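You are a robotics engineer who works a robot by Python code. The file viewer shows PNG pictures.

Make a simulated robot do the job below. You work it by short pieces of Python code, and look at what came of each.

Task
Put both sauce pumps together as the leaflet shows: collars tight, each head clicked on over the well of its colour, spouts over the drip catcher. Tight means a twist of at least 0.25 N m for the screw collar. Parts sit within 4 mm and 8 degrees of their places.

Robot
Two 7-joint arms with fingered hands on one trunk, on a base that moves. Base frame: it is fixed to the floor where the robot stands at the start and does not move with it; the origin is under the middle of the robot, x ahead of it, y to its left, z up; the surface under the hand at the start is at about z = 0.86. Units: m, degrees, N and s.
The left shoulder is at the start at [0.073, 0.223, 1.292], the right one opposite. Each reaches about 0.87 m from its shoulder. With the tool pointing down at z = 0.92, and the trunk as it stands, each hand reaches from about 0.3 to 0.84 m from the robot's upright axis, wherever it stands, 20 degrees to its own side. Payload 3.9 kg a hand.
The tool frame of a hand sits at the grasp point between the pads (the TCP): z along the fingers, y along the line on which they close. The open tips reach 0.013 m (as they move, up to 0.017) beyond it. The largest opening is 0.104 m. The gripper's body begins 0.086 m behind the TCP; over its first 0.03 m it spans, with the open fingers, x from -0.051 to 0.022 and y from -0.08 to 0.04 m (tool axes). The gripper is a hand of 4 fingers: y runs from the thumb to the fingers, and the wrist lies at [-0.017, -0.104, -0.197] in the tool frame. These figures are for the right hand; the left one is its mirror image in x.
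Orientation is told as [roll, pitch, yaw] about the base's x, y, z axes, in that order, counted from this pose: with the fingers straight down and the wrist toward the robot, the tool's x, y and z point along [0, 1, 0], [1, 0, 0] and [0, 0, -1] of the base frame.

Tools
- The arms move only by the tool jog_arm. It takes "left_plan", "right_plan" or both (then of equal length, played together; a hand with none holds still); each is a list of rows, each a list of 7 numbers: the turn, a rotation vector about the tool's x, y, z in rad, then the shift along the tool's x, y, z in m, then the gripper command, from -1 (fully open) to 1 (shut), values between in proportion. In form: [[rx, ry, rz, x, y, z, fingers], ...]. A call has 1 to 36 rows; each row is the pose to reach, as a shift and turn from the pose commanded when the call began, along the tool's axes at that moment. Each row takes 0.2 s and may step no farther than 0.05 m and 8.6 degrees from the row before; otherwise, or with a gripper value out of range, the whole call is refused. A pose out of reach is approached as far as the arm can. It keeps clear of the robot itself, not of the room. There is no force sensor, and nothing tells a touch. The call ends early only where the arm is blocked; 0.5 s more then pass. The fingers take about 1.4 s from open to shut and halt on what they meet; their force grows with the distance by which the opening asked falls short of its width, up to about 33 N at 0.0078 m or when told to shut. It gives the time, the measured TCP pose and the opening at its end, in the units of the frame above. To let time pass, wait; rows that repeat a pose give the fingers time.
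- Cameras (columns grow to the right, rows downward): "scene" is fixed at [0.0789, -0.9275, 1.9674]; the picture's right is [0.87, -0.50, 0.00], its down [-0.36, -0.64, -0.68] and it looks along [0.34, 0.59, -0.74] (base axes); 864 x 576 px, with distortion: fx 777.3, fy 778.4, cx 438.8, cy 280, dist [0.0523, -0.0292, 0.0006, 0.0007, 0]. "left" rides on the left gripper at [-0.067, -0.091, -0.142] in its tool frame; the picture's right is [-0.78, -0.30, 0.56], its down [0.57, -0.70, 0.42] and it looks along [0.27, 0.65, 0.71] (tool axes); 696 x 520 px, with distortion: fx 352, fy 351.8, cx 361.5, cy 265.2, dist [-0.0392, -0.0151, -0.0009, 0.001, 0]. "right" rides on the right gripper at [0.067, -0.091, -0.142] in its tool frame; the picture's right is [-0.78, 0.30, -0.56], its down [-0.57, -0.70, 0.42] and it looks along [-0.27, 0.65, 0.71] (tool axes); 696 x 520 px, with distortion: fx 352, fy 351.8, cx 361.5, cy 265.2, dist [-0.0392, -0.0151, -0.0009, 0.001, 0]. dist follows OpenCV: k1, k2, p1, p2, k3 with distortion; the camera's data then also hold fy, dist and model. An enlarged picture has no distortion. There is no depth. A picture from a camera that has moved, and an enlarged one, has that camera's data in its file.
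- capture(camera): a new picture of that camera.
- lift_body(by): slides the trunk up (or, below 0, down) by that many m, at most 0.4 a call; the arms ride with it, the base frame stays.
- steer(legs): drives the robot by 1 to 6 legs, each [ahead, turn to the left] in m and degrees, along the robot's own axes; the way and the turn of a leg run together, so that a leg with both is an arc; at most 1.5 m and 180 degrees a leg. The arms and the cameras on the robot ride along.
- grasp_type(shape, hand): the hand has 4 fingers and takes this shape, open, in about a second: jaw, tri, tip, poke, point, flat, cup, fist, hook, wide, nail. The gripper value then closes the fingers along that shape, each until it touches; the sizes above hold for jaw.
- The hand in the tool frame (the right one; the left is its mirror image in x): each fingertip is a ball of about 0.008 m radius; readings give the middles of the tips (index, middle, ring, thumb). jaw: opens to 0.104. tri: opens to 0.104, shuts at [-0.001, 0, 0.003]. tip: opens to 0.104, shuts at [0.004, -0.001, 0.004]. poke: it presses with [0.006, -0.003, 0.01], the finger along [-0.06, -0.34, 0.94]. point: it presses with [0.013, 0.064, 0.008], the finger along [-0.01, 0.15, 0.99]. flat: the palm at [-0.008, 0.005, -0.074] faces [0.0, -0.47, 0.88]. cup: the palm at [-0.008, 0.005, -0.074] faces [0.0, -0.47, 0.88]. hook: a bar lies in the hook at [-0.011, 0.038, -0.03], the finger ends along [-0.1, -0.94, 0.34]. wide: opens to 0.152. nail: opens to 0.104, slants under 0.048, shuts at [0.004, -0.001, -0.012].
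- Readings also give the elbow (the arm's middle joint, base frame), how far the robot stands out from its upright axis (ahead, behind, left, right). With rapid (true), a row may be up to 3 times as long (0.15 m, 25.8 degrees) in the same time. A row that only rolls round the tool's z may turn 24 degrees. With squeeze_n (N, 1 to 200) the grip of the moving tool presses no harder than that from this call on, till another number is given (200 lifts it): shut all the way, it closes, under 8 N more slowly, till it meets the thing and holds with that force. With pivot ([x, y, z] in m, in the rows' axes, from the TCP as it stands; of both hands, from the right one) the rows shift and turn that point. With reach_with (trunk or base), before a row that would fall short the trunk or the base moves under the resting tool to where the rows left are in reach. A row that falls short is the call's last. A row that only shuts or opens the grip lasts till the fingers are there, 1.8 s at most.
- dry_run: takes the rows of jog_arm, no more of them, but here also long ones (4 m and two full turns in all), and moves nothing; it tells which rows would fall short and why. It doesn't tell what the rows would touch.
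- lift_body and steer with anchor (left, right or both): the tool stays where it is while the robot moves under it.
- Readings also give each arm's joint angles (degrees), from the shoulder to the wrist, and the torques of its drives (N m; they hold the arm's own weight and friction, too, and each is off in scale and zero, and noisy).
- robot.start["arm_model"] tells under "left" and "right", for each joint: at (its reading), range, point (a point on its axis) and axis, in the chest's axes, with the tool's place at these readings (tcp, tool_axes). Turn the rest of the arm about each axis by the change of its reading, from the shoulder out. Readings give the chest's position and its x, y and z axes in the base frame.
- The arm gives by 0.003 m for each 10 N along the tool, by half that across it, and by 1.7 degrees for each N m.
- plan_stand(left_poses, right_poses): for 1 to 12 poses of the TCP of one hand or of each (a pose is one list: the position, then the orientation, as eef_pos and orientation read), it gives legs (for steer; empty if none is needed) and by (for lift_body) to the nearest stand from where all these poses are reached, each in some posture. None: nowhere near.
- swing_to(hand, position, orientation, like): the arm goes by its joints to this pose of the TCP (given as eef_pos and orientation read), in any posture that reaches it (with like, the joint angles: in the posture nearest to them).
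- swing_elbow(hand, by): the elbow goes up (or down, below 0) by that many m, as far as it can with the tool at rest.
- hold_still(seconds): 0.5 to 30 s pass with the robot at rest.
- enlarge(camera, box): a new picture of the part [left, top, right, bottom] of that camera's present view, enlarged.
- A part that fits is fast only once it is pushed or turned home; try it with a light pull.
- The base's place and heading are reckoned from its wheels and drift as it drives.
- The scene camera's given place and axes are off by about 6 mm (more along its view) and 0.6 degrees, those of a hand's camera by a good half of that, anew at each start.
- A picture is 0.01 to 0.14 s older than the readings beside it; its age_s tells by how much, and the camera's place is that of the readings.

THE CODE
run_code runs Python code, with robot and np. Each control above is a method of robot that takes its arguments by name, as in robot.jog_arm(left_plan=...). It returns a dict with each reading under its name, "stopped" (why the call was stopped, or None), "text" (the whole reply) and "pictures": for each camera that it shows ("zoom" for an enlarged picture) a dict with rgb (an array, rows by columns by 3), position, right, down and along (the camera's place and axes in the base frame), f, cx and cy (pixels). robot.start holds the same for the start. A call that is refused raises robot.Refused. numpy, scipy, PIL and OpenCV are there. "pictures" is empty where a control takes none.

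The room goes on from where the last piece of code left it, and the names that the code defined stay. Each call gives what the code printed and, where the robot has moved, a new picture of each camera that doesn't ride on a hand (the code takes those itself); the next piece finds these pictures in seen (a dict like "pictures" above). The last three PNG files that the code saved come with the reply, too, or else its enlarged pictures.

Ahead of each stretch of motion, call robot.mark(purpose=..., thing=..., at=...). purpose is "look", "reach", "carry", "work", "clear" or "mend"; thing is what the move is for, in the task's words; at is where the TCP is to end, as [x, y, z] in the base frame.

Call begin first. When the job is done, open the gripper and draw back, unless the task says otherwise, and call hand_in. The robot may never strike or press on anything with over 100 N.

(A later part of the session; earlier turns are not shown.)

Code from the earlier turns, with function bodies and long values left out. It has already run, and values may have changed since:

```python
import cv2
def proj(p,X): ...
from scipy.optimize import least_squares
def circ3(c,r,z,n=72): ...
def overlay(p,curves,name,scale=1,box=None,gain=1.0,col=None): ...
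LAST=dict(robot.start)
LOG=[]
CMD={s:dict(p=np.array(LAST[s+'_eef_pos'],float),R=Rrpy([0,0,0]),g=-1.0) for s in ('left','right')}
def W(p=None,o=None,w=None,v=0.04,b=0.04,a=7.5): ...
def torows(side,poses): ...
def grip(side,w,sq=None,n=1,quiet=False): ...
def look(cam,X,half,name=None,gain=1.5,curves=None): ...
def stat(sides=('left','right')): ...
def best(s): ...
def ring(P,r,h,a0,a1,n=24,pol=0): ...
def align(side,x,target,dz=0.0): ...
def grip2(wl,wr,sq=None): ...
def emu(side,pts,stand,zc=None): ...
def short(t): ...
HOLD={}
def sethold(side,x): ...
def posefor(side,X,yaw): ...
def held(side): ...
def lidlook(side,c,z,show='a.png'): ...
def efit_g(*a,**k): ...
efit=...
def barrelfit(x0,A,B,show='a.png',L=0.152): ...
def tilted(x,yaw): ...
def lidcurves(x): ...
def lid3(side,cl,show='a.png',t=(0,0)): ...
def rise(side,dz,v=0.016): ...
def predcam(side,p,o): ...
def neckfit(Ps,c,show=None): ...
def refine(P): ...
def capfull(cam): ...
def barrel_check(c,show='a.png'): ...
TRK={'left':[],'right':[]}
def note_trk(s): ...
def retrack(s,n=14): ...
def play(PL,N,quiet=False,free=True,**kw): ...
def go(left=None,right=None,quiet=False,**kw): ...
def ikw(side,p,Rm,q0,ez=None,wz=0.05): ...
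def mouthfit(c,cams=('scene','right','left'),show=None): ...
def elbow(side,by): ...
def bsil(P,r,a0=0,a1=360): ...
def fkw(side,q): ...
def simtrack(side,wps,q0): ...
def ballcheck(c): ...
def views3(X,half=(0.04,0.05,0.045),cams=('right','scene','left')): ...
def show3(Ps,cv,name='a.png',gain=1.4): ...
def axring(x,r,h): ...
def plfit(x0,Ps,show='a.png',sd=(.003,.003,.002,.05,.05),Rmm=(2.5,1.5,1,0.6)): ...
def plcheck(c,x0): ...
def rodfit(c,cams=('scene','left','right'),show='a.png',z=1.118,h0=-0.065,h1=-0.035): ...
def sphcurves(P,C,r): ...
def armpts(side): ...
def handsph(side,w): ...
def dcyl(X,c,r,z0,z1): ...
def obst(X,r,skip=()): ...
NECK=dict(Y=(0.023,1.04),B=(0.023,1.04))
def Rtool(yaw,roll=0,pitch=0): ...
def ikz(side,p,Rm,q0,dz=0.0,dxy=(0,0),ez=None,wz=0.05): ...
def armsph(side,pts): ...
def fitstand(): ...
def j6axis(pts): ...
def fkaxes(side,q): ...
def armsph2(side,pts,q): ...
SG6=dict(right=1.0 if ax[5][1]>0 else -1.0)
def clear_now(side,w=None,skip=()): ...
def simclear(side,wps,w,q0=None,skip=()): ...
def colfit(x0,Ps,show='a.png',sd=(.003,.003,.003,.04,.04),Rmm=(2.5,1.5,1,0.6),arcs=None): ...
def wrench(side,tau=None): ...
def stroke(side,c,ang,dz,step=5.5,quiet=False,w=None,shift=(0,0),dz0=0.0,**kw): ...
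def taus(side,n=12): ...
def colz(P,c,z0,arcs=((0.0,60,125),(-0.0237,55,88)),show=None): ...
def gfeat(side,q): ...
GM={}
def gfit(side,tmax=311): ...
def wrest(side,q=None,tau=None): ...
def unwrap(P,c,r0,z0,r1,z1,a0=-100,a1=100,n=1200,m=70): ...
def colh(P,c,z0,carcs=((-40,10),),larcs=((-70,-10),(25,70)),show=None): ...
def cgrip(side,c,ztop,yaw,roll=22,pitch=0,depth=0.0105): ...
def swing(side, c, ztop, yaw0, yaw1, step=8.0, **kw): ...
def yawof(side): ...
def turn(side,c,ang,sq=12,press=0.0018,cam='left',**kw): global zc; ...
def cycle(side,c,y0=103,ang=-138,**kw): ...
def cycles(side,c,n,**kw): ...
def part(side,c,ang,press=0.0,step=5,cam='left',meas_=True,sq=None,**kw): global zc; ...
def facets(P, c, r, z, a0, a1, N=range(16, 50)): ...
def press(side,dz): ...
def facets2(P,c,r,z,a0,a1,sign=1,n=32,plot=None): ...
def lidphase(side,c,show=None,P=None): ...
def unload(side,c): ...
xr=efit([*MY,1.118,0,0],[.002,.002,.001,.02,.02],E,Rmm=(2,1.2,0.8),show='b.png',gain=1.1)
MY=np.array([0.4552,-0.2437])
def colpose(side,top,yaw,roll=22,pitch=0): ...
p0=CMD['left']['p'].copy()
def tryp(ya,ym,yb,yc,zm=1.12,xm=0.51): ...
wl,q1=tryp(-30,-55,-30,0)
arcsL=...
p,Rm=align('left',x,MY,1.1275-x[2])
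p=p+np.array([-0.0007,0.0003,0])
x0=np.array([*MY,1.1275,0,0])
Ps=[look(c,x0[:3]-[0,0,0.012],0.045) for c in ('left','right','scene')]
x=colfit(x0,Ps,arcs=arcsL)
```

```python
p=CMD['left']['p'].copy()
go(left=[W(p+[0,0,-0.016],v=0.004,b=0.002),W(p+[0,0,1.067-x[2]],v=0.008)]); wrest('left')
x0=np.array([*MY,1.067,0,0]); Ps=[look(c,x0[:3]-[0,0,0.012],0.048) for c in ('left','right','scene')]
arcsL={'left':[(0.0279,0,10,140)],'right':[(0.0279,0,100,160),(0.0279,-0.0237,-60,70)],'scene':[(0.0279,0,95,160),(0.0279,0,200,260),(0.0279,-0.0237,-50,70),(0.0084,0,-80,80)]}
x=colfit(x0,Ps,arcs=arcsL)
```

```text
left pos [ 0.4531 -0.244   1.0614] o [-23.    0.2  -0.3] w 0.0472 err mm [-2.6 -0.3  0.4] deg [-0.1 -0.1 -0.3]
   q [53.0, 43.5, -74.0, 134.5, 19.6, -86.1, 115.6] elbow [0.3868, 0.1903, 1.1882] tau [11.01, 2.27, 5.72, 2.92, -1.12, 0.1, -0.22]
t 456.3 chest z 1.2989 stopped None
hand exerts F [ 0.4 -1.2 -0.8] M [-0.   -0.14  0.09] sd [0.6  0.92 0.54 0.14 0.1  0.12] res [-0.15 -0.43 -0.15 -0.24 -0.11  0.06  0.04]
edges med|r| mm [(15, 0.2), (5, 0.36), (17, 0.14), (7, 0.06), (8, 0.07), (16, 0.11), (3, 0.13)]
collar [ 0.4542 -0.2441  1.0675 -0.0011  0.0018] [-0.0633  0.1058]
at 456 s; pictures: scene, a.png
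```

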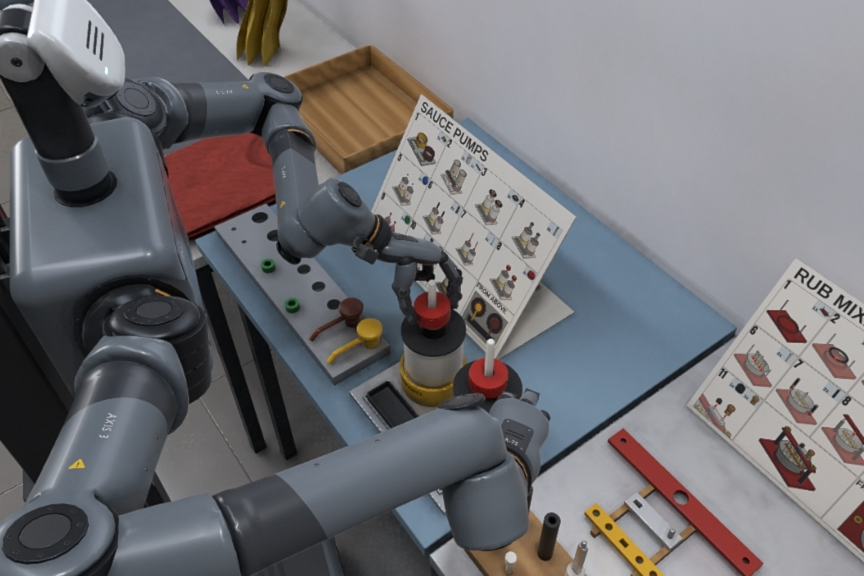

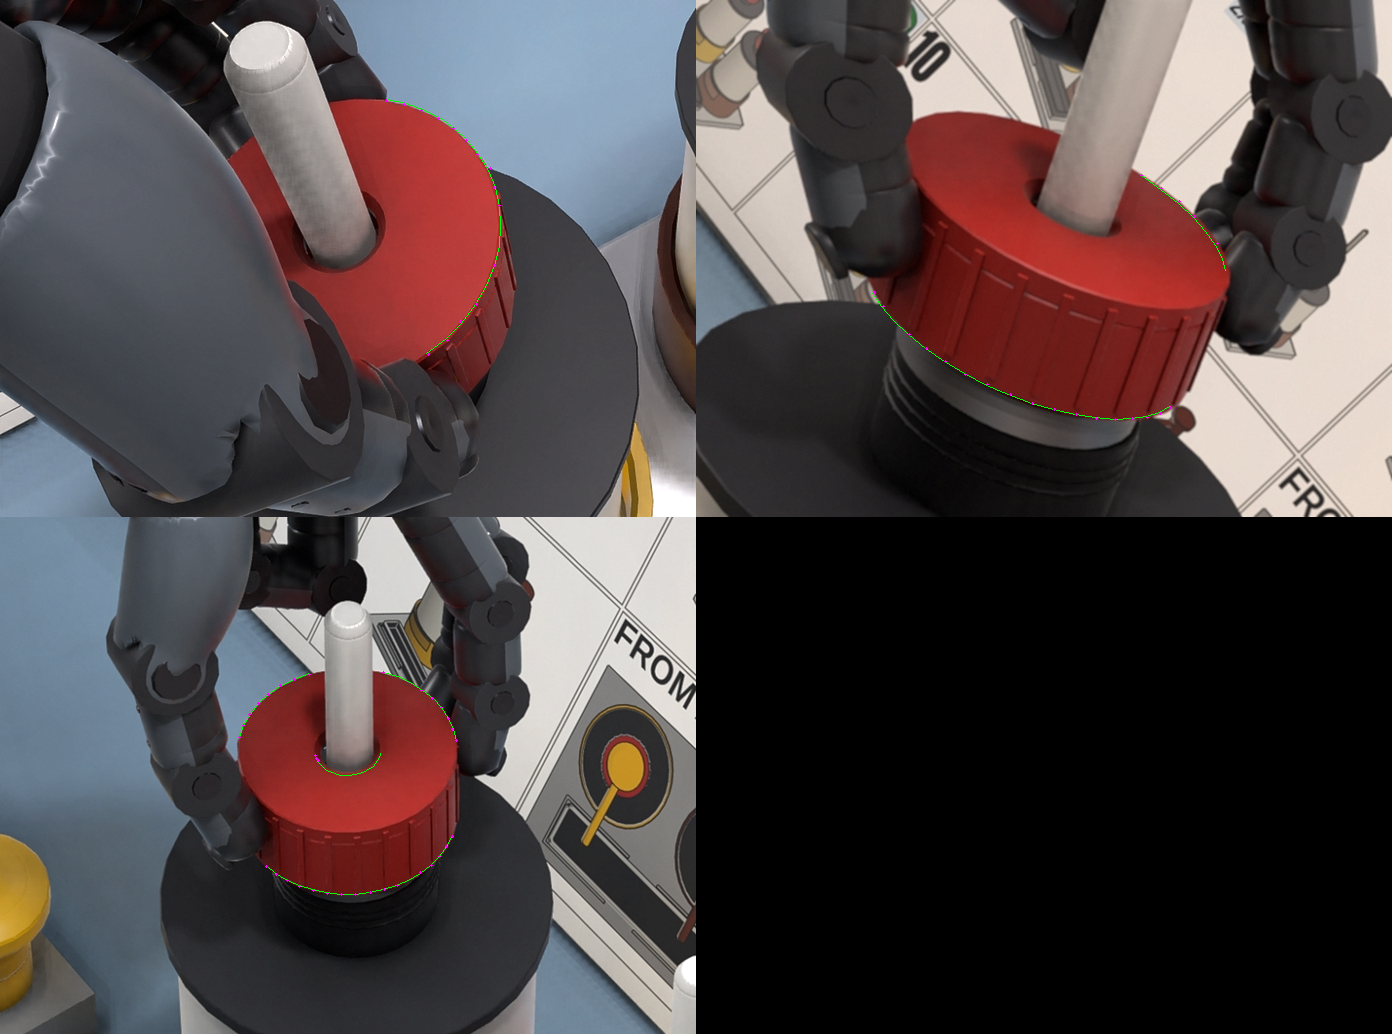

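```python
print([np.round((e[2]-e[0])*1e3,1) for e in TRK['left']]); print(retrack('left'))
p=CMD['left']['p'].copy()
go(left=[W(p+[0.0007,0.0003,-0.003],v=0.003,b=0.001),W(p+[0.0007,0.0003,1.0508-x[2]],v=0.004)]); wrest('left')
CA=dict(carcs=((-25,35),),larcs=((-60,0),(0,55)))
Pr=look('right',[*MY,1.03],0.06); zc=colh(Pr,MY,1.052,show='a.png',**CA); HIST=[(0,zc)]
off,ax=HOLD['left']; print('collar centre in commanded frame',CMD['left']['p']+CMD['left']['R']@off)
```

```text
[array([-0.3, -0.6,  0.3]), array([-1.4, -0. , -0.3]), array([-1.7,  1.1,  0.3]), array([-3.1,  0.1,  0.7]), array([-2.6, -0.3,  0.4])]
(array([-2.1,  0.1,  0.3]), array([-0.03, -0.03, -0.1 ]))
left pos [ 0.4546 -0.2426  1.0463] o [-23.1  -0.2  -0.2] w 0.0469 err mm [0.3 0.7 1.6] deg [-0.2 -0.5 -0.1]
   q [51.5, 43.3, -75.5, 133.2, 16.9, -84.5, 115.8] elbow [0.3827, 0.1937, 1.1824] tau [8.89, 3.33, 3.84, 2.92, -0.21, -0.02, -0.34]
t 457.8 chest z 1.299 stopped None
hand exerts F [-1.1  0.1 -4.5] M [-0.09 -0.06  0.01] sd [0.59 0.93 0.55 0.14 0.1  0.12] res [-2.14  0.31 -2.05 -0.44  0.83 -0.06 -0.08]
edges med|r| mm [(16, 0.03), (2, 0.09), (16, 0.01)]
lid xy [ 0.4 -0.8] collar top 1.052
collar centre in commanded frame [ 0.4551 -0.2433  1.0499]
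at 458 s; pictures: scene, a.png
```

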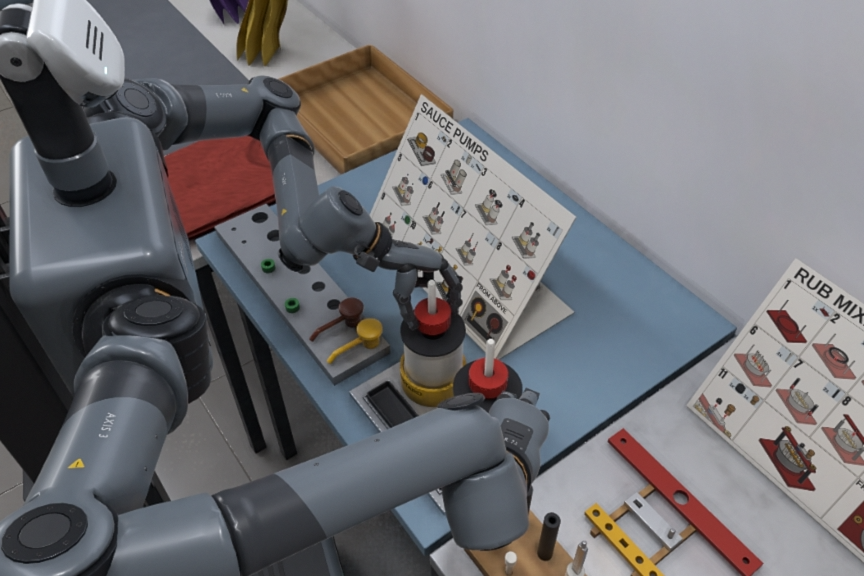

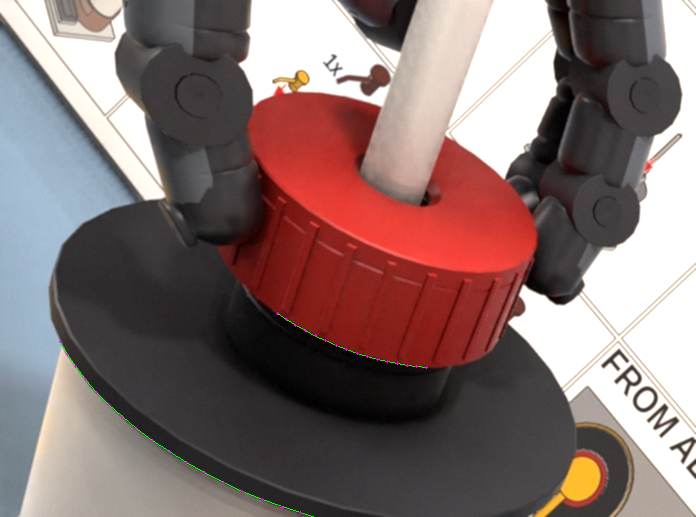

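```python
robot.mark(purpose='work',thing='screw collar',at=list(map(float,CMD['left']['p']-[0,0,0.009])))
def measY():
    global zc
    P=look('right',[*MY,1.015],0.062); zc=colh(P,MY,zc,show='a.png',carcs=((-15,40),),larcs=((-60,0),(0,55))); return P
stroke('left',MY,-120,-0.001,step=6); wrest('left'); clear_now('left',skip=('Y',)); tot=-120
grip('left',0.07,quiet=True); swing('left',MY,zc-0.001,yawof('left'),15); stat(['left'])
zc-=0.001; Pr=measY(); HIST.append((tot,zc)); print(np.round(HIST,4).tolist())
p,Rm=best('left'); print('axis in tool mm',Rm.T@(np.array([*MY,zc-0.0105])-p)*1e3)
```

```text
left pos [ 0.4548 -0.2426  1.0454] o [ -22.8    0.  -120. ] w 0.0471 err mm [-1.2  0.5  1.7] deg [-0.3  0.   0.1]
   q [72.9, 33.6, -67.4, 87.1, 120.2, -77.9, -40.9] elbow [0.4283, 0.1097, 1.2605] tau [14.27, 4.45, 5.49, 0.98, -0.25, -0.02, -0.34]
t 462.4 chest z 1.3032 stopped None
hand exerts F [ 0.1  0.1 -3.9] M [ 0.03  0.08 -0.04] sd [0.57 0.74 0.44 0.12 0.12 0.12] res [-1.29 -0.42 -1.62 -0.52 -0.3  -0.12 -0.08]
clear hand 51 ('Bneck', 12) arm 52 ('leaf', 1)
left pos [ 0.4545 -0.2428  1.0439] o [-21.9  -0.1  15.2] w 0.0713 err mm [-0.5  0.  -0. ] deg [ 0.1 -0.1  0.2]
   q [55.4, 36.2, -78.9, 130.3, 17.4, -99.4, 130.3] elbow [0.3925, 0.1573, 1.1821] tau [11.39, 2.08, 5.5, 2.84, -0.98, -0.17, -0.22]
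t 468.1 chest z 1.3 stopped None
edges med|r| mm [(16, 0.08), (16, 0.05), (16, 0.02)]
lid xy [ 0.3 -0. ] collar top 1.0511
[[0.0, 1.052], [-120.0, 1.0511]]
axis in tool mm [1.2679 0.253  3.375 ]
at 468 s; pictures: scene, a.png
```

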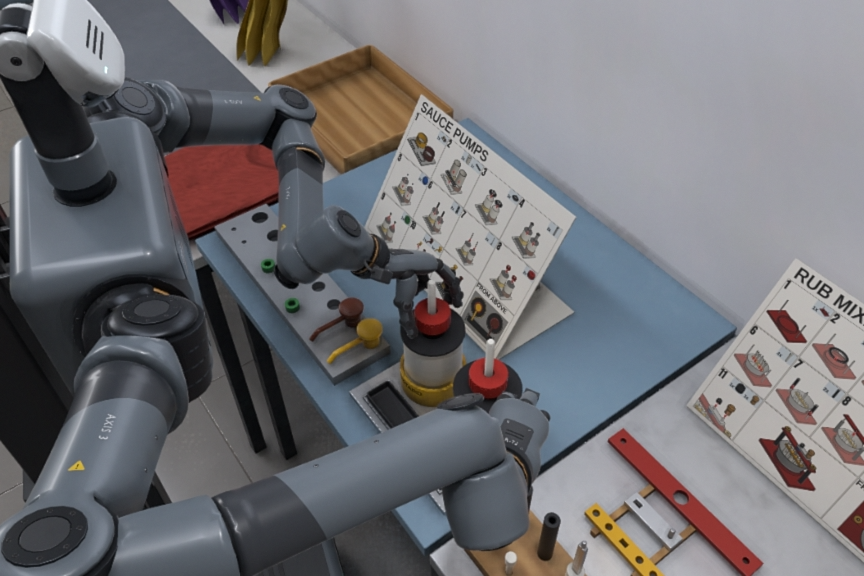

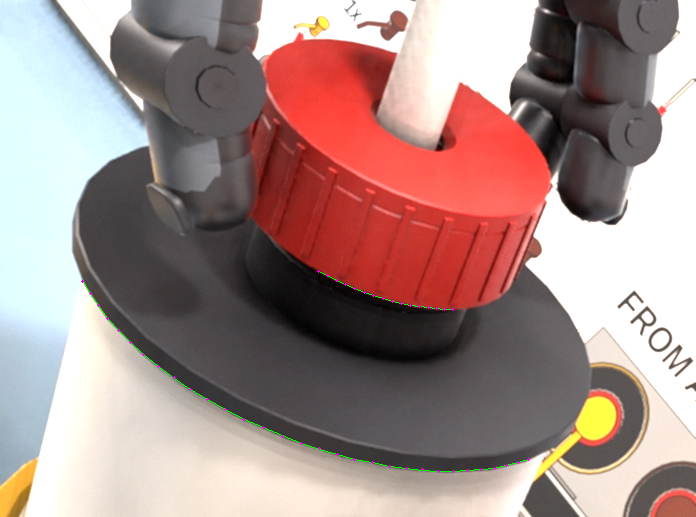

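```python
q1=np.array([72.9,33.6,-67.4,87.1,120.2,-77.9,-40.9]); p,Rm=cgrip('left',MY,1.045,-127); q1,e,P_=ikw('left',p,Rm,q1)
for sg in (1,-1): SG6['left']=sg; print(sg,obst(*armsph2('left',P_,q1)))
A=armpts('left'); 
for sg in (1,-1):
    SG6['left']=sg; Ca,ra=armsph2('left',A,LAST['left_joint angles']); print(sg,proj(capfull('scene'),Ca[1]))
def cycY(y1=-127,y0=17):
    global zc,tot,Pr
    z0=zc; ang=y1-yawof('left'); grip('left',0.0,12,quiet=True); stroke('left',MY,ang,ang/360*0.0028,dz0=-0.0015,step=6,quiet=True); w=wrest('left'); tot+=ang; qe=LAST['left_joint angles']
    zc+=ang/360*0.0028; grip('left',0.07,quiet=True); swing('left',MY,zc,yawof('left'),y0); Pr=measY(); HIST.append((tot,zc)); print('q end',qe,'q start',LAST['left_joint angles'])
    return z0-zc>0.00085 and abs(w[5])<0.3
for i in range(3):
    if not cycY(): break
print(np.round(HIST,4).tolist())
```

```text
1 (np.float64(0.0904326479377743), 'leaf', 0)
-1 (np.float64(0.04728714635200041), 'leaf', 1)
1 [301.1313 262.7058]
-1 [362.2483 211.2349]
hand exerts F [ 1.4 -0.1 -1.2] M [ 0.04 -0.02 -0.04] sd [0.57 0.73 0.44 0.12 0.12 0.11] res [ 0.05  0.4  -0.4  -0.53 -0.43  0.06 -0.08]
edges med|r| mm [(16, 0.04), (16, 0.03), (16, 0.02)]
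lid xy [ 0.8 -0.1] collar top 1.0499
q end [75.2, 31.1, -69.4, 83.5, 122.5, -81.0, -47.7] q start [59.5, 36.9, -81.8, 130.5, 20.0, -99.5, 135.6]
hand exerts F [ 2.1  0.8 -2.1] M [-0.09  0.14 -0.04] sd [0.56 0.73 0.45 0.12 0.13 0.11] res [-1.05  0.64 -0.62 -1.03 -0.51 -0.05 -0.16]
edges med|r| mm [(16, 0.04), (16, 0.04), (16, 0.02)]
lid xy [ 0.6 -0.5] collar top 1.0487
q end [78.2, 31.6, -72.7, 82.9, 125.8, -79.3, -49.3] q start [63.3, 38.2, -84.9, 130.6, 22.4, -97.5, 138.8]
hand exerts F [ 2.   0.4 -2.2] M [-0.04  0.09 -0.1 ] sd [0.56 0.73 0.45 0.12 0.13 0.11] res [-0.39  0.6  -0.83 -0.92 -0.54  0.01 -0.19]
edges med|r| mm [(16, 0.04), (16, 0.04), (16, 0.02)]
lid xy [ 0.3 -0.3] collar top 1.0476
q end [80.0, 31.7, -75.4, 82.3, 128.2, -77.9, -50.8] q start [68.9, 39.6, -88.6, 131.4, 25.6, -95.3, 142.7]
[[0.0, 1.052], [-120.0, 1.0511], [-262.0, 1.0499], [-406.0, 1.0487], [-550.0, 1.0476]]
at 507 s; pictures: scene, a.png
```

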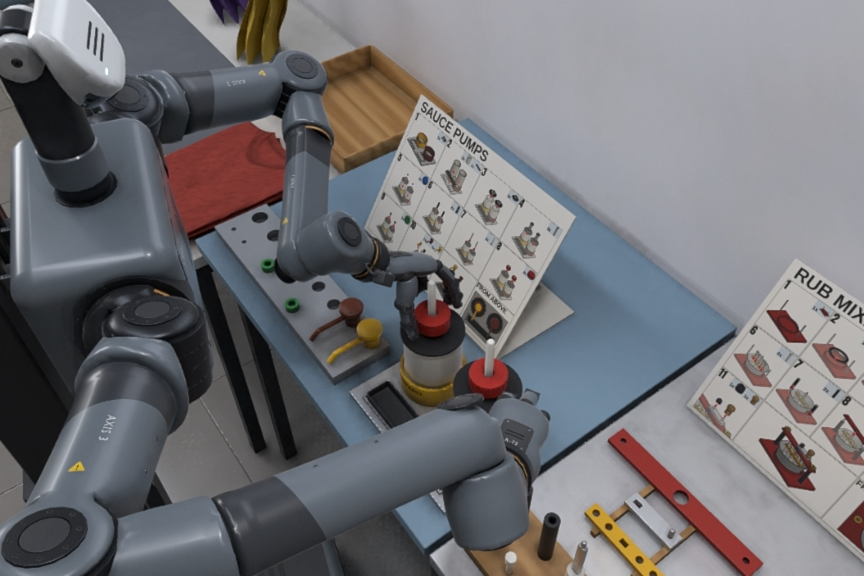

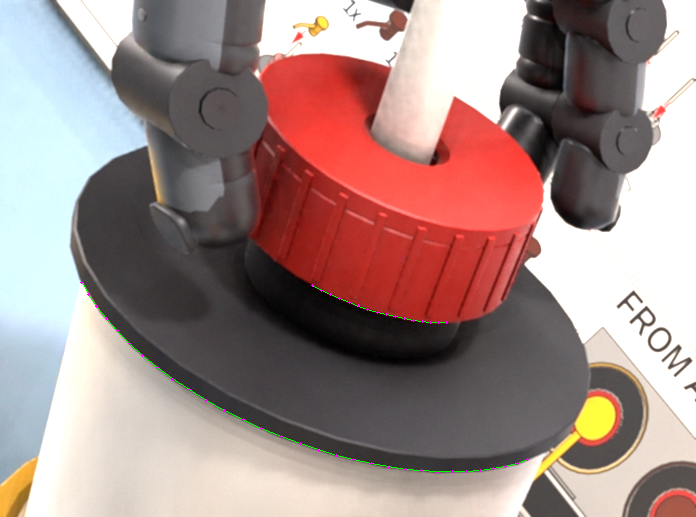

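```python
SG6['left']=1
for i in range(3):
    if not cycY(): break
print(np.round(HIST,4).tolist())
```

```text
hand exerts F [ 2.2  1.4 -3.3] M [-0.09  0.13 -0.04] sd [0.56 0.73 0.46 0.12 0.13 0.11] res [-1.16  0.89 -1.45 -1.1  -0.68 -0.12 -0.19]
edges med|r| mm [(16, 0.08), (16, 0.05), (16, 0.04)]
lid xy [-0.2 -0.5] collar top 1.0464
q end [82.7, 32.1, -78.4, 82.3, 131.3, -76.3, -52.0] q start [71.3, 40.1, -90.6, 131.6, 26.9, -93.9, 145.0]
hand exerts F [ 1.9  1.3 -2.1] M [-0.03  0.09 -0.05] sd [0.56 0.72 0.46 0.12 0.13 0.11] res [-0.9   0.67 -0.94 -0.92 -0.57 -0.17 -0.13]
edges med|r| mm [(16, 0.05), (16, 0.03), (16, 0.04)]
lid xy [ 1.  -1.6] collar top 1.0453
q end [83.2, 32.0, -79.4, 81.7, 132.1, -76.0, -53.0] q start [71.4, 39.9, -90.6, 131.3, 27.1, -93.7, 144.9]
hand exerts F [ 1.4 -0.1 -2.3] M [-0.03  0.1  -0.06] sd [0.56 0.72 0.46 0.12 0.13 0.11] res [-0.74 -0.05 -0.73 -0.69 -0.39  0.1  -0.14]
edges med|r| mm [(16, 0.04), (16, 0.06), (16, 0.02)]
lid xy [ 0.8 -1.1] collar top 1.0441
q end [83.2, 31.9, -79.3, 81.6, 132.2, -76.3, -52.7] q start [71.0, 39.9, -90.5, 131.5, 26.4, -94.1, 144.7]
[[0.0, 1.052], [-120.0, 1.0511], [-262.0, 1.0499], [-406.0, 1.0487], [-550.0, 1.0476], [-694.0, 1.0464], [-838.0, 1.0453], [-982.0, 1.0441]]
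at 546 s; pictures: scene, a.png
```

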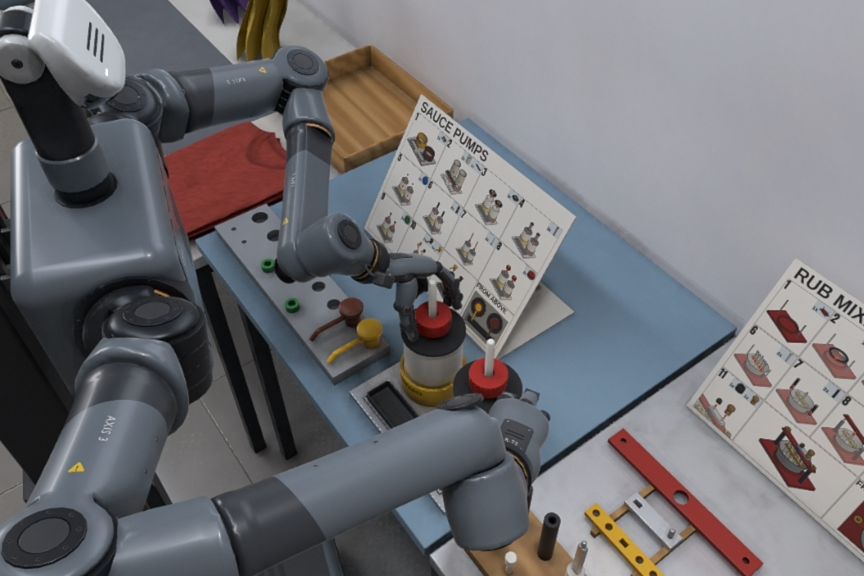

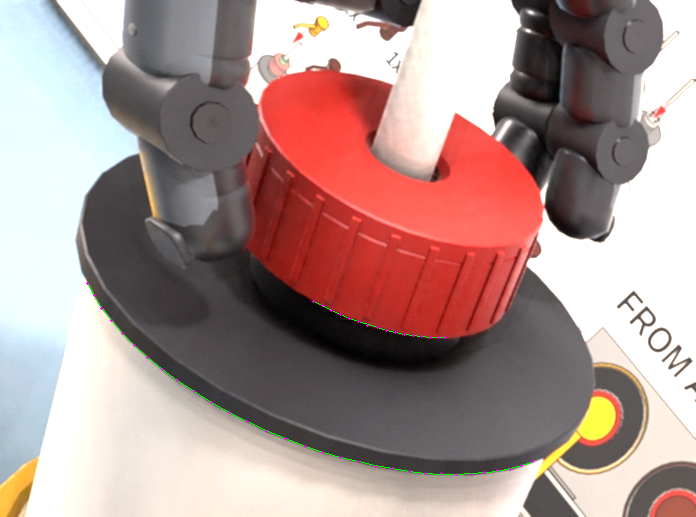

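```python
ang=-127-yawof('left'); grip('left',0.0,12,quiet=True); stroke('left',MY,ang,ang/360*0.0028,dz0=-0.0015,step=6,quiet=True); w=wrest('left'); tot+=ang
zc+=ang/360*0.0028; grip('left',0.07,quiet=True); cY=MY+[0.0004,-0.0005]; swing('left',cY,zc,yawof('left'),-30,depth=0.009); stat(['left']); wrest('left')
Pr=measY(); HIST.append((tot,zc)); print(np.round(HIST[-3:],4).tolist())
print(facets2(Pr,MY,0.0518,1.0036,-50,50),lidphase('left',MY,'b.png'))
p,Rm=best('left'); print('axis in tool mm',Rm.T@(np.array([*cY,zc-0.009])-p)*1e3)
```

```text
hand exerts F [-0.2  1.3 -2.6] M [-0.03  0.07  0.02] sd [0.56 0.72 0.46 0.12 0.13 0.11] res [-1.07  0.05 -1.36 -0.2  -0.19 -0.23 -0.04]
left pos [ 0.457  -0.2436  1.0379] o [-21.8   0.1 -29.7] w 0.0692 err mm [ 0.9 -0.2  0.5] deg [ 0.2 -0.   0.3]
   q [70.3, 58.0, -89.7, 131.5, 31.1, -47.6, 98.4] elbow [0.3981, 0.2258, 1.2803] tau [11.72, 4.8, 6.48, 1.62, -0.88, 0.12, -0.21]
t 558.1 chest z 1.2984 stopped None
hand exerts F [ 0.5 -1.  -0.8] M [-0.   -0.05  0.09] sd [0.59 1.19 0.76 0.13 0.1  0.1 ] res [-0.43 -0.21  0.08 -0.31 -0.04 -0.07  0.05]
edges med|r| mm [(16, 0.03), (16, 0.04), (16, 0.03)]
lid xy [ 0.3 -0.7] collar top 1.043
[[-838.0, 1.0453], [-982.0, 1.0441], [-1126.0, 1.043]]
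(0.092, 1.0, 0.022) ((0.098, 1.5, 0.014), (0.095, 1.4, 0.014))
axis in tool mm [ 0.4124 -1.3018  4.9011]
at 558 s; pictures: scene, a.png, b.png
```

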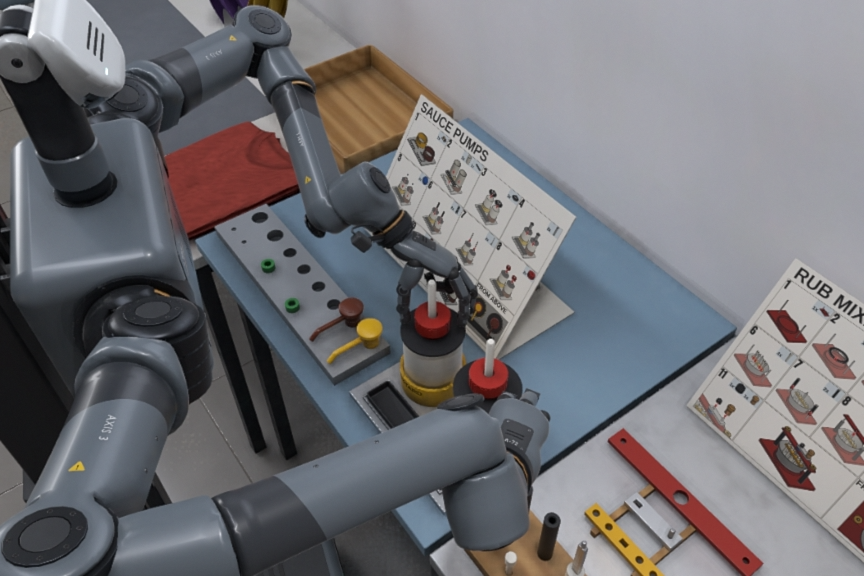

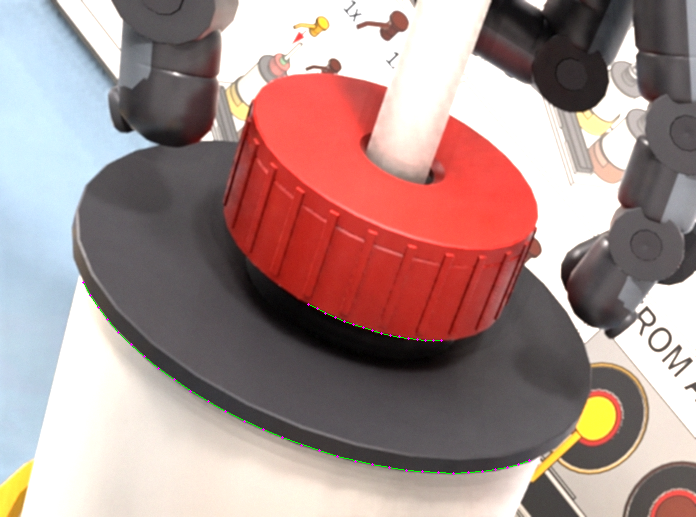

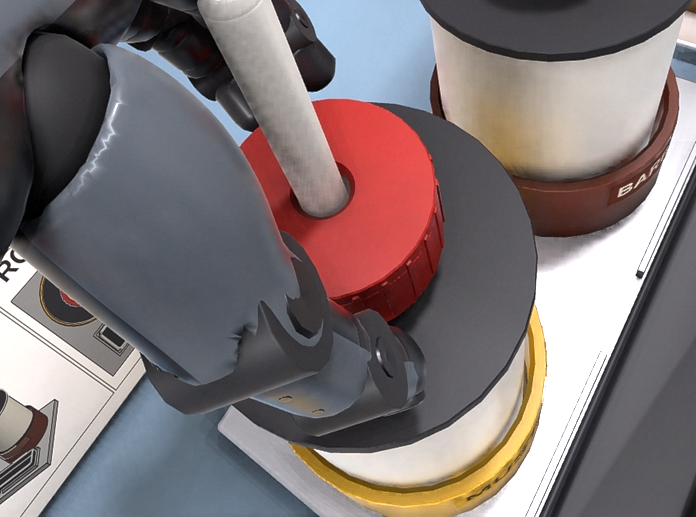

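```python
def ribphase(P,c,z):
    im=unwrap(P,c,0.0283,z-0.008,0.0283,z-0.02,-35,35,700,30).astype(float).mean(2).mean(0); d=P['position'][:2]-c[:2]; t=np.arctan2(d[1],d[0])+np.radians(np.linspace(-35,35,700))
    g=np.abs(np.gradient(cv2.GaussianBlur(im[None],(0,0),2)[0])); g-=g.mean(); return round(float(np.degrees(-np.angle((g*np.exp(-24j*t)).sum()))/24%15),1)
def watch():
    P=look('right',[*MY,1.015],0.062); x=efit([*MY,1.0076,0,0],[.002,.002,1e-6,1e-6,1e-6],[ring(P,0.0518,-0.004,-60,55,n=32)],Rmm=(1.5,1,0.6))
    print('lid facet',facets2(P,x,0.0518,1.0036,-50,50)[1],'rib',ribphase(P,x,1.043),'lid xy',np.round((x[:2]-MY)*1e3,1)); return P
grip('left',0.0,30,quiet=True); TIP0=np.array(LAST['left_fingertips']); print(TIP0); wrest('left'); watch()
w=press('left',0.013); watch()
w=part('left',cY,-12,step=3,meas_=False); P=watch(); overlay(P,[],'a.png',gain=1.6)
```

```text
[[-0.0088  0.0286  0.0033]
 [ 0.0103  0.0287  0.0037]
 [ 0.0304 -0.0076 -0.0601]
 [ 0.0002 -0.0348  0.0033]]
hand exerts F [ 1.5 -0.5 -0.4] M [ 0.07  0.04 -0.05] sd [0.59 1.19 0.76 0.13 0.1  0.1 ] res [ 0.44  0.12  0.1  -0.75 -0.06 -0.18 -0.04]
edges med|r| mm [(32, 0.05)]
lid facet 0.3 rib 11.0 lid xy [ 0.3 -0.7]
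err mm [-0.5  0.3 11.5] deg [-0.06 -0.31  0.12] tips [[0.0, 0.0, 0.0], [0.6, 0.0, -0.8], [0.0, 0.0, 0.0]]
hand exerts F [  0.5  -1.4 -17.2] M [-0.04  0.06 -0.3 ] sd [0.59 1.21 0.78 0.13 0.1  0.1 ] res [-6.14 -0.59 -7.34 -1.83  1.76 -0.95 -0.52]
edges med|r| mm [(32, 0.04)]
lid facet 0.2 rib 11.0 lid xy [ 0.3 -0.9]
yaw -42 err mm [ 0.8 -1.8 11.4] deg [-0.48 -0.24 -0.08] tips [[-0.2, 0.4, 0.6], [0.8, -1.1, -0.8], [-2.6, -0.5, -0.3]]
hand exerts F [  1.   -3.5 -18.6] M [-0.01  0.05 -0.4 ] sd [0.6  1.28 0.85 0.13 0.1  0.11] res [-6.13 -1.82 -7.43 -1.45  1.18 -1.31 -0.59]
edges med|r| mm [(32, 0.05)]
lid facet 0.1 rib 1.2 lid xy [ 0.2 -1.1]
at 562 s; pictures: scene, a.png
```

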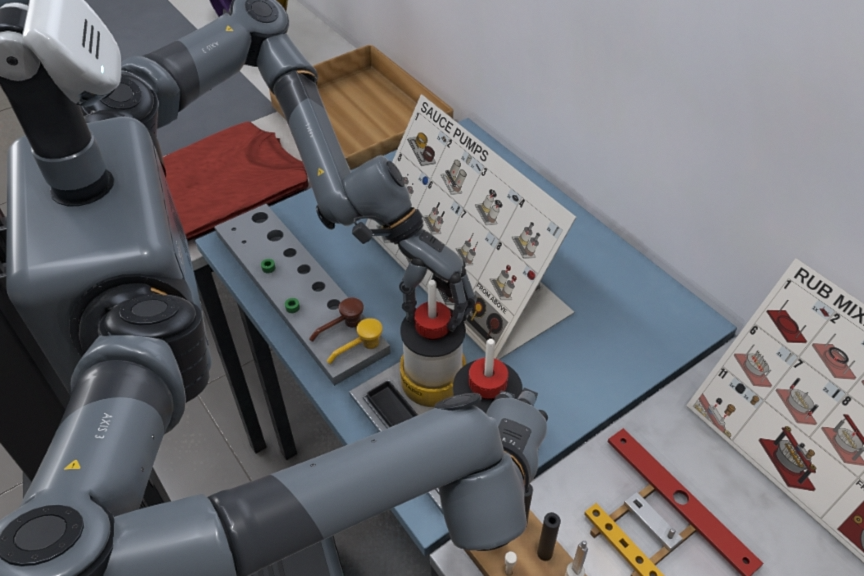

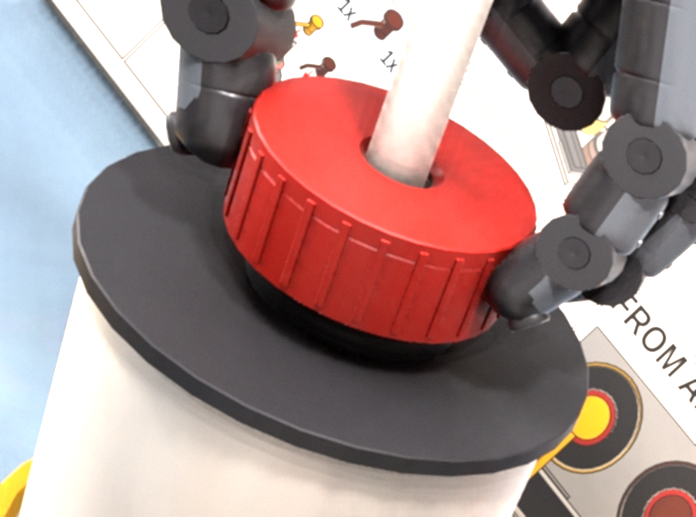

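```python
def watch():
    P=look('right',[*MY,1.015],0.062); x=efit([*MY,1.0076,0,0],[.002,.002,1e-6,1e-6,1e-6],[ring(P,0.0518,-0.004,-60,55,n=32)],Rmm=(1.5,1,0.6))
    f=facets2(P,x,0.0518,1.0036,-50,50)[1]; print('lid facet',f,'rib',ribphase(P,x,1.043),'lid xy',np.round((x[:2]-MY)*1e3,1)); return P,f
f0=0.1
for i in range(3):
    w=part('left',cY,-9,press=0.0035 if i==0 else 0,step=3,meas_=False); P,f=watch(); d=(f0-f+2)%11.25-2; f0=f; print('lid slipped',round(d,1))
    if d>3 or w[5]<-0.95: break
overlay(P,[],'a.png',gain=1.6)
```

```text
yaw -51 err mm [ 1.6 -0.1 13.5] deg [-0.4  -0.46  0.52] tips [[-0.2, 0.4, 0.6], [0.3, -1.3, -1.3], [-4.2, -0.7, -0.3]]
hand exerts F [ -0.1  -3.9 -21.7] M [-0.04 -0.   -0.45] sd [0.6  1.3  0.9  0.13 0.11 0.12] res [-8.01 -3.02 -8.43 -0.35  0.97 -1.82 -0.71]
edges med|r| mm [(32, 0.05)]
lid facet 11.2 rib 10.5 lid xy [ 0.1 -1.2]
lid slipped 0.2
yaw -60 err mm [ 2.7 -2.7 13.9] deg [-0.88 -0.28  0.82] tips [[-0.2, 0.4, 0.6], [0.7, -2.1, -1.5], [-6.1, -0.5, 0.1]]
hand exerts F [  0.8  -1.8 -19.7] M [-0.19  0.23 -0.66] sd [0.6  1.28 0.98 0.12 0.12 0.13] res [-6.73 -3.04 -7.73  0.18  0.56 -1.95 -0.77]
edges med|r| mm [(32, 0.04)]
lid facet 8.6 rib 4.7 lid xy [ 0.1 -1.8]
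lid slipped 2.6
yaw -69 err mm [ 2.5 -1.5 12.5] deg [-0.74 -0.29  1.02] tips [[-0.2, 0.4, 0.6], [0.7, -2.1, -1.5], [-7.0, -0.1, -0.2]]
hand exerts F [  0.4  -0.8 -20.1] M [-0.13  0.18 -0.56] sd [0.57 1.06 0.86 0.12 0.14 0.14] res [-7.26 -3.57 -7.76  0.81  0.24 -2.34 -0.81]
edges med|r| mm [(32, 0.06)]
lid facet 1.3 rib 11.8 lid xy [ 0.7 -1.8]
lid slipped 7.3
at 566 s; pictures: scene, a.png
```

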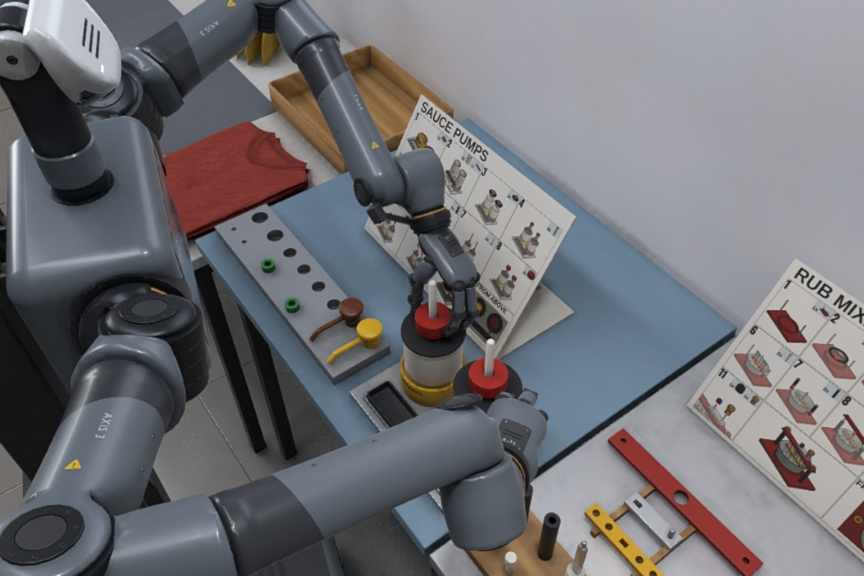

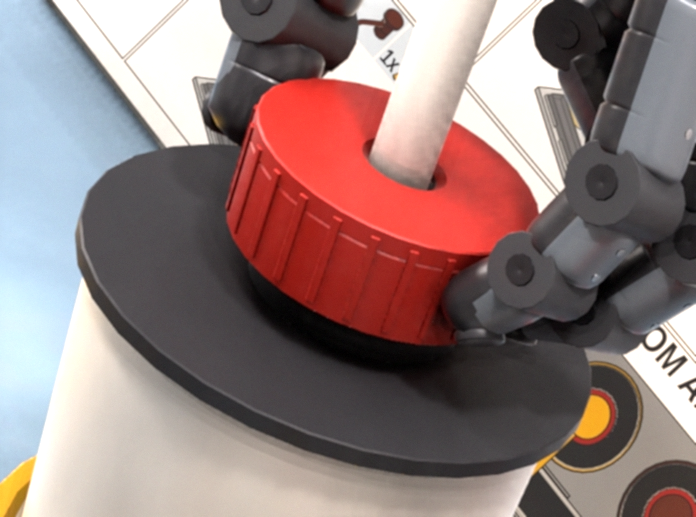

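```python
w=press('left',0.005); P,f0=watch()
w=part('left',cY,-8,step=3,meas_=False); P,f=watch(); overlay(P,[],'a.png',gain=1.6)
```

```text
err mm [ 2.8 -3.8 17.7] deg [-1.05 -0.62  0.62] tips [[-0.2, 0.4, 0.6], [0.7, -2.1, -1.5], [-6.2, -1.2, -0.6]]
hand exerts F [  0.   -2.8 -27.5] M [-0.26  0.22 -0.61] sd [0.57 1.06 0.86 0.12 0.14 0.14] res [-10.37  -4.74  -9.89   1.47   0.38  -2.81  -0.96]
edges med|r| mm [(32, 0.06)]
lid facet 1.1 rib 11.6 lid xy [ 0.4 -2.3]
yaw -77 err mm [ 2.6 -3.3 17. ] deg [-1.14 -0.38  1.02] tips [[-0.6, -0.5, -0.3], [0.7, -2.1, -1.5], [-9.1, -1.1, -0.8]]
hand exerts F [ -0.6  -0.7 -24.8] M [-0.27  0.23 -0.72] sd [0.56 0.94 0.68 0.12 0.13 0.13] res [ -9.68  -3.43 -10.08   0.99  -0.11  -2.5   -1.01]
edges med|r| mm [(8, 0.13)]
lid facet 1.4 rib 12.8 lid xy [-0.5  0.7]
at 568 s; pictures: scene, a.png
```

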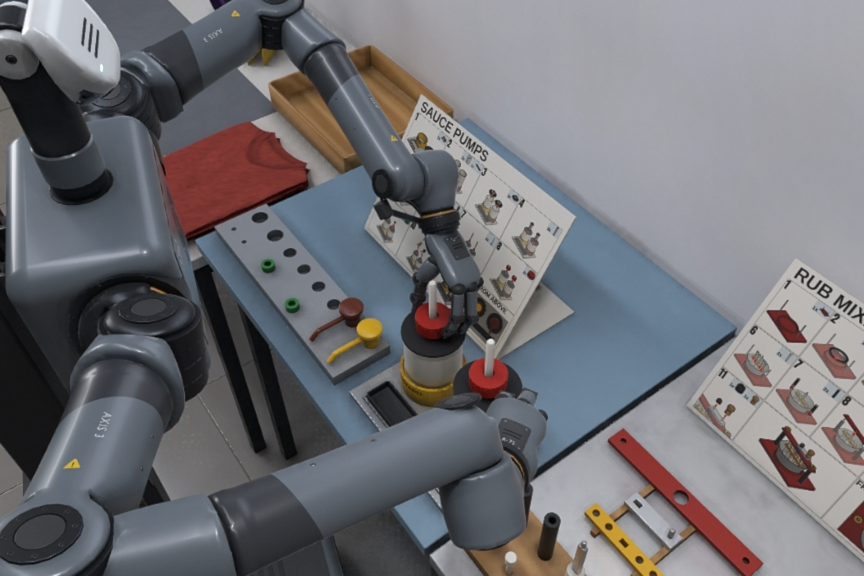

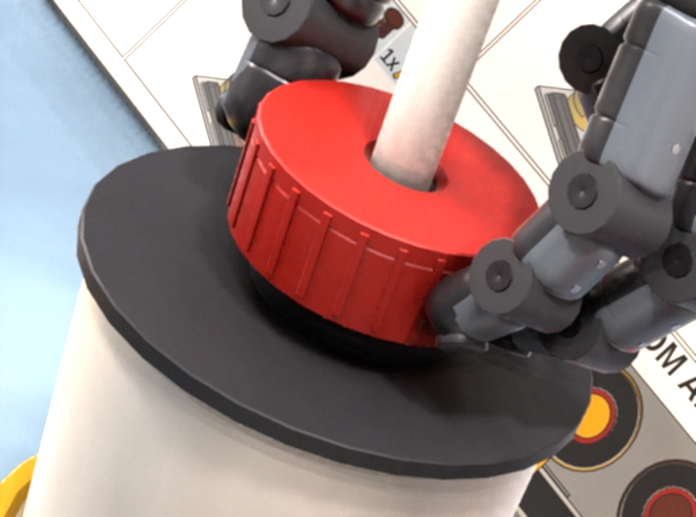

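```python
x=efit([*(MY+[0.0004,-0.0025]),1.0076,0,0],[.003,.003,1e-6,1e-6,1e-6],[ring(P,0.0518,-0.004,-60,55,n=32)],Rmm=(2.5,1.5,1,0.6))
print('lid facet',facets2(P,x,0.0518,1.0036,-50,50),'rib',ribphase(P,x,1.043),'lid xy',np.round((x[:2]-MY)*1e3,1))
Psc=look('scene',[*MY,0.96],0.1,'a.png',gain=1.3,curves=[circ3(MY,0.0518,1.0076),circ3(MY,0.0279,1.043)])
```

```text
edges med|r| mm [(32, 0.04)]
lid facet (0.092, 8.7, 0.018) rib 7.3 lid xy [ 0.2 -2.6]
at 568 s; pictures: a.png
```

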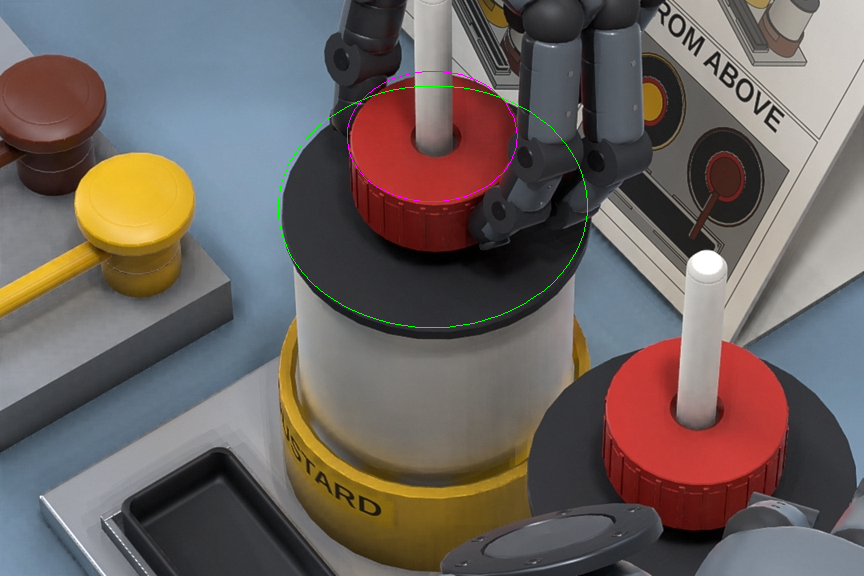

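```python
def gfit(side,ok):
    L=[l for l in LOG if l[0]==side and ok(l[1])]; Fs=np.array([gfeat(side,l[6]) for l in L]); Tq=np.array([l[7] for l in L]); sg=np.array([.45,.35,.25,.3,.08,.08,.04])
    def res(x):
        r=(((Fs@x[:28])*(1+x[28:35])+x[35:42]-Tq)/sg).ravel(); return np.r_[np.sign(r)*np.sqrt(2*(np.sqrt(1+r*r)-1)),x[:28]/30,x[28:35]/0.03,x[35:42]/(sg*3)]
    s=least_squares(res,np.r_[GM['right'][:28]*0+0.1,np.zeros(14)]); GM[side]=s.x; r=((Fs@s.x[:28])*(1+s.x[28:35])+s.x[35:42]-Tq)
    GM[side+'sd']=np.maximum(1.48*np.median(np.abs(r),0),sg*0.8); print(side,len(L),'sd',GM[side+'sd'],'scale',s.x[28:35],'zero',s.x[35:])
LL=[l for l in LOG if l[0]=='left' and l[1]>457]
free=set()
for a,b,c in zip(LL,LL[1:],LL[2:]): pass
for l in LL:
    y=l[3][:,1]; yaw=np.degrees(np.arctan2(y[1],y[0]))
    if l[1]<559.5 and yaw>-31 and l[1]>463: free.add(l[1])
gfit('left',lambda t:t<457 or t in free); gfit('right',lambda t:t<311)
for side,t0,t1 in (('left',557,600),('right',428,440)):
  for l in LOG:
    if l[0]==side and t0<l[1]<t1:
        y=l[3][:,1]; print(side,l[1],'yaw',round(np.degrees(np.arctan2(y[1],y[0]))),end=' '); wrest(side,l[6],l[7])
```

```text
left 64 sd [0.4834 0.7646 0.2486 0.2531 0.0684 0.0746 0.0482] scale [-0.0265  0.1654 -0.0767 -0.0953 -0.0133  0.0036 -0.0002] zero [ 0.9253  0.0727 -0.5242  0.1248  0.0345 -0.0922 -0.249 ]
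right 93 sd [0.4741 0.4542 0.2334 0.3805 0.1059 0.0824 0.0389] scale [-0.0039  0.0082 -0.0074  0.0203 -0.0152 -0.0028  0.0001] zero [-0.5646  0.4887 -0.1471  1.4851 -0.0548 -0.1132  0.0018]
left 558.1 yaw -30 hand exerts F [ 0.4 -0.6 -0.3] M [ 0.02 -0.04  0.08] sd [0.62 1.39 0.95 0.14 0.11 0.11] res [-0.19 -0.42  0.13 -0.23 -0.05 -0.07  0.04]
left 560.0 yaw -30 hand exerts F [ 1.4  0.  -0. ] M [ 0.05  0.04 -0.06] sd [0.62 1.38 0.95 0.14 0.11 0.11] res [ 0.72  0.01  0.16 -0.68 -0.07 -0.18 -0.05]
left 560.9 yaw -30 hand exerts F [  0.4  -2.1 -17.9] M [-0.01 -0.02 -0.26] sd [0.63 1.41 0.96 0.14 0.11 0.11] res [-6.16 -0.92 -7.58 -1.79  1.74 -0.95 -0.53]
left 562.3 yaw -42 hand exerts F [  0.9  -4.5 -19.6] M [ 0.01 -0.02 -0.37] sd [0.64 1.59 1.12 0.14 0.11 0.11] res [-6.11 -2.45 -7.68 -1.38  1.16 -1.31 -0.6 ]
left 563.5 yaw -51 hand exerts F [ -0.2  -5.3 -23. ] M [ 0.02 -0.05 -0.44] sd [0.64 1.68 1.23 0.14 0.12 0.12] res [-8.06 -3.92 -8.73 -0.24  0.95 -1.81 -0.72]
left 564.6 yaw -60 hand exerts F [  0.8  -3.9 -21.5] M [-0.15  0.16 -0.65] sd [0.63 1.71 1.38 0.13 0.13 0.14] res [-6.74 -3.78 -8.01  0.34  0.55 -1.94 -0.78]
left 565.8 yaw -69 hand exerts F [  0.4  -2.3 -21.7] M [-0.09  0.11 -0.54] sd [0.6  1.34 1.19 0.13 0.14 0.15] res [-7.33 -4.41 -8.06  1.03  0.23 -2.32 -0.82]
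left 566.6 yaw -69 hand exerts F [ -0.   -5.2 -29.9] M [-0.16  0.13 -0.59] sd [0.6  1.33 1.19 0.13 0.14 0.15] res [-10.58  -5.96 -10.28   1.7    0.37  -2.79  -0.97]
left 567.9 yaw -77 hand exerts F [ -0.8  -2.4 -26.7] M [-0.17  0.15 -0.7 ] sd [0.58 1.12 0.92 0.13 0.14 0.14] res [ -9.92  -4.29 -10.51   1.24  -0.12  -2.48  -1.02]
right 428.3 yaw 100 hand exerts F [0.5 0.1 0.4] M [-0.07  0.04  0.07] sd [0.77 0.56 0.57 0.11 0.14 0.1 ] res [ 0.17 -0.32  0.28 -0.1  -0.07 -0.02 -0.  ]
right 430.0 yaw 100 hand exerts F [0.5 0.1 0.6] M [-0.   -0.05 -0.03] sd [0.77 0.56 0.57 0.11 0.14 0.1 ] res [ 1.    0.42  0.17  0.19  0.01  0.16 -0.01]
right 430.9 yaw 100 hand exerts F [  1.4   2.3 -14.3] M [-0.05  0.04  0.07] sd [0.77 0.56 0.57 0.11 0.14 0.1 ] res [-5.67 -2.94 -3.55  0.36 -0.9   1.19 -0.34]
right 432.2 yaw 92 hand exerts F [  3.    0.4 -18.6] M [-0.04  0.01 -0.29] sd [0.76 0.56 0.58 0.12 0.14 0.1 ] res [-6.34 -1.97 -5.35 -0.65 -1.74  1.63 -0.26]
right 433.4 yaw 84 hand exerts F [  2.9   2.2 -19.9] M [ 0.05 -0.05 -0.35] sd [0.76 0.57 0.59 0.12 0.14 0.1 ] res [-7.47 -2.4  -5.45 -0.03 -1.45  1.72 -0.27]
right 434.6 yaw 76 hand exerts F [  4.3   1.5 -19. ] M [ 0.09  0.03 -0.22] sd [0.76 0.58 0.6  0.12 0.14 0.1 ] res [-6.66 -2.59 -5.15 -1.15 -1.55  1.57 -0.34]
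right 435.4 yaw 76 hand exerts F [  3.4   1.6 -26.5] M [ 0.13 -0.05 -0.34] sd [0.76 0.58 0.6  0.12 0.14 0.1 ] res [-10.49  -2.87  -7.76  -0.56  -2.12   1.71  -0.46]
right 436.7 yaw 67 hand exerts F [  4.3   0.1 -26.5] M [ 0.1  -0.03 -0.52] sd [0.77 0.6  0.62 0.12 0.14 0.11] res [-9.12 -2.23 -8.51 -1.61 -2.31  1.51 -0.33]
right 438.4 yaw 68 hand exerts F [ 1.7 -0.6 -1.2] M [-0.02  0.06  0.07] sd [0.77 0.6  0.62 0.12 0.14 0.11] res [-0.38 -0.2  -0.02 -0.8  -0.38  0.22 -0.08]
right 439.7 yaw 68 hand exerts F [-0.  -0.   0.1] M [-0.02  0.02 -0.  ] sd [0.77 0.6  0.62 0.12 0.14 0.11] res [ 0.52 -0.09 -0.12 -0.06  0.01 -0.02  0.02]
at 568 s; pictures: none, as the robot has not moved
```

```python
robot.mark(purpose='clear',thing='screw collar',at=[float(MY[0]),float(MY[1]),1.16])
unload('left',cY); stat(['left']); grip('left',0.072,quiet=True); NECK['Y']=(0.029,1.044)
def pumpfit(c,cams=('scene','right'),show='a.png',arcs=None):
    E=[]
    for cam in cams:
        P=look(cam,[*c[:2],1.04],0.075); A_=(arcs or {}).get(cam,dict(lid=[(-55,50)],col=[(-35,35)]))
        E+=[ring(P,0.0518,-0.0394,a,b) for a,b in A_['lid']]+[ring(P,0.0279,-0.0237,a,b) for a,b in A_['col']]+[ring(P,0.0279,0.0,a,b) for a,b in A_.get('top',[])]
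    x=efit([*c[:2],1.043,0,0],[.003,.003,.001,.01,.01],E,Rmm=(3,2,1.2,0.6),show=show); print('pump',x[:3],np.degrees(x[3:5]),np.round((x[:2]-c[:2])*1e3,1)); return x
xY=pumpfit(MY)
```

```text
hand exerts F [-0.2 -0.4 -4.8] M [ 0.01 -0.   -0.04] sd [0.58 1.11 0.92 0.13 0.14 0.14] res [-1.37 -0.95 -2.01  0.2  -0.03 -0.45 -0.12]
left pos [ 0.4561 -0.2454  1.0336] o [-21.9  -0.2 -75.9] w 0.0407 err mm [-0.4 -1.4  1.9] deg [-0.2 -0.1  0.2]
   q [89.8, 53.2, -96.0, 114.2, 113.0, -28.1, 2.8] elbow [0.4165, 0.1788, 1.3592] tau [12.69, 4.54, 5.01, -0.15, -0.44, -0.02, -0.37]
t 569.0 chest z 1.3011 stopped None
edges med|r| mm [(24, 0.06), (24, 0.05), (24, 0.1), (24, 0.05)]
pump [ 0.4549 -0.2435  1.0426] [ 0.2647 -0.1824] [-0.3  0.2]
at 571 s; pictures: scene, a.png
```

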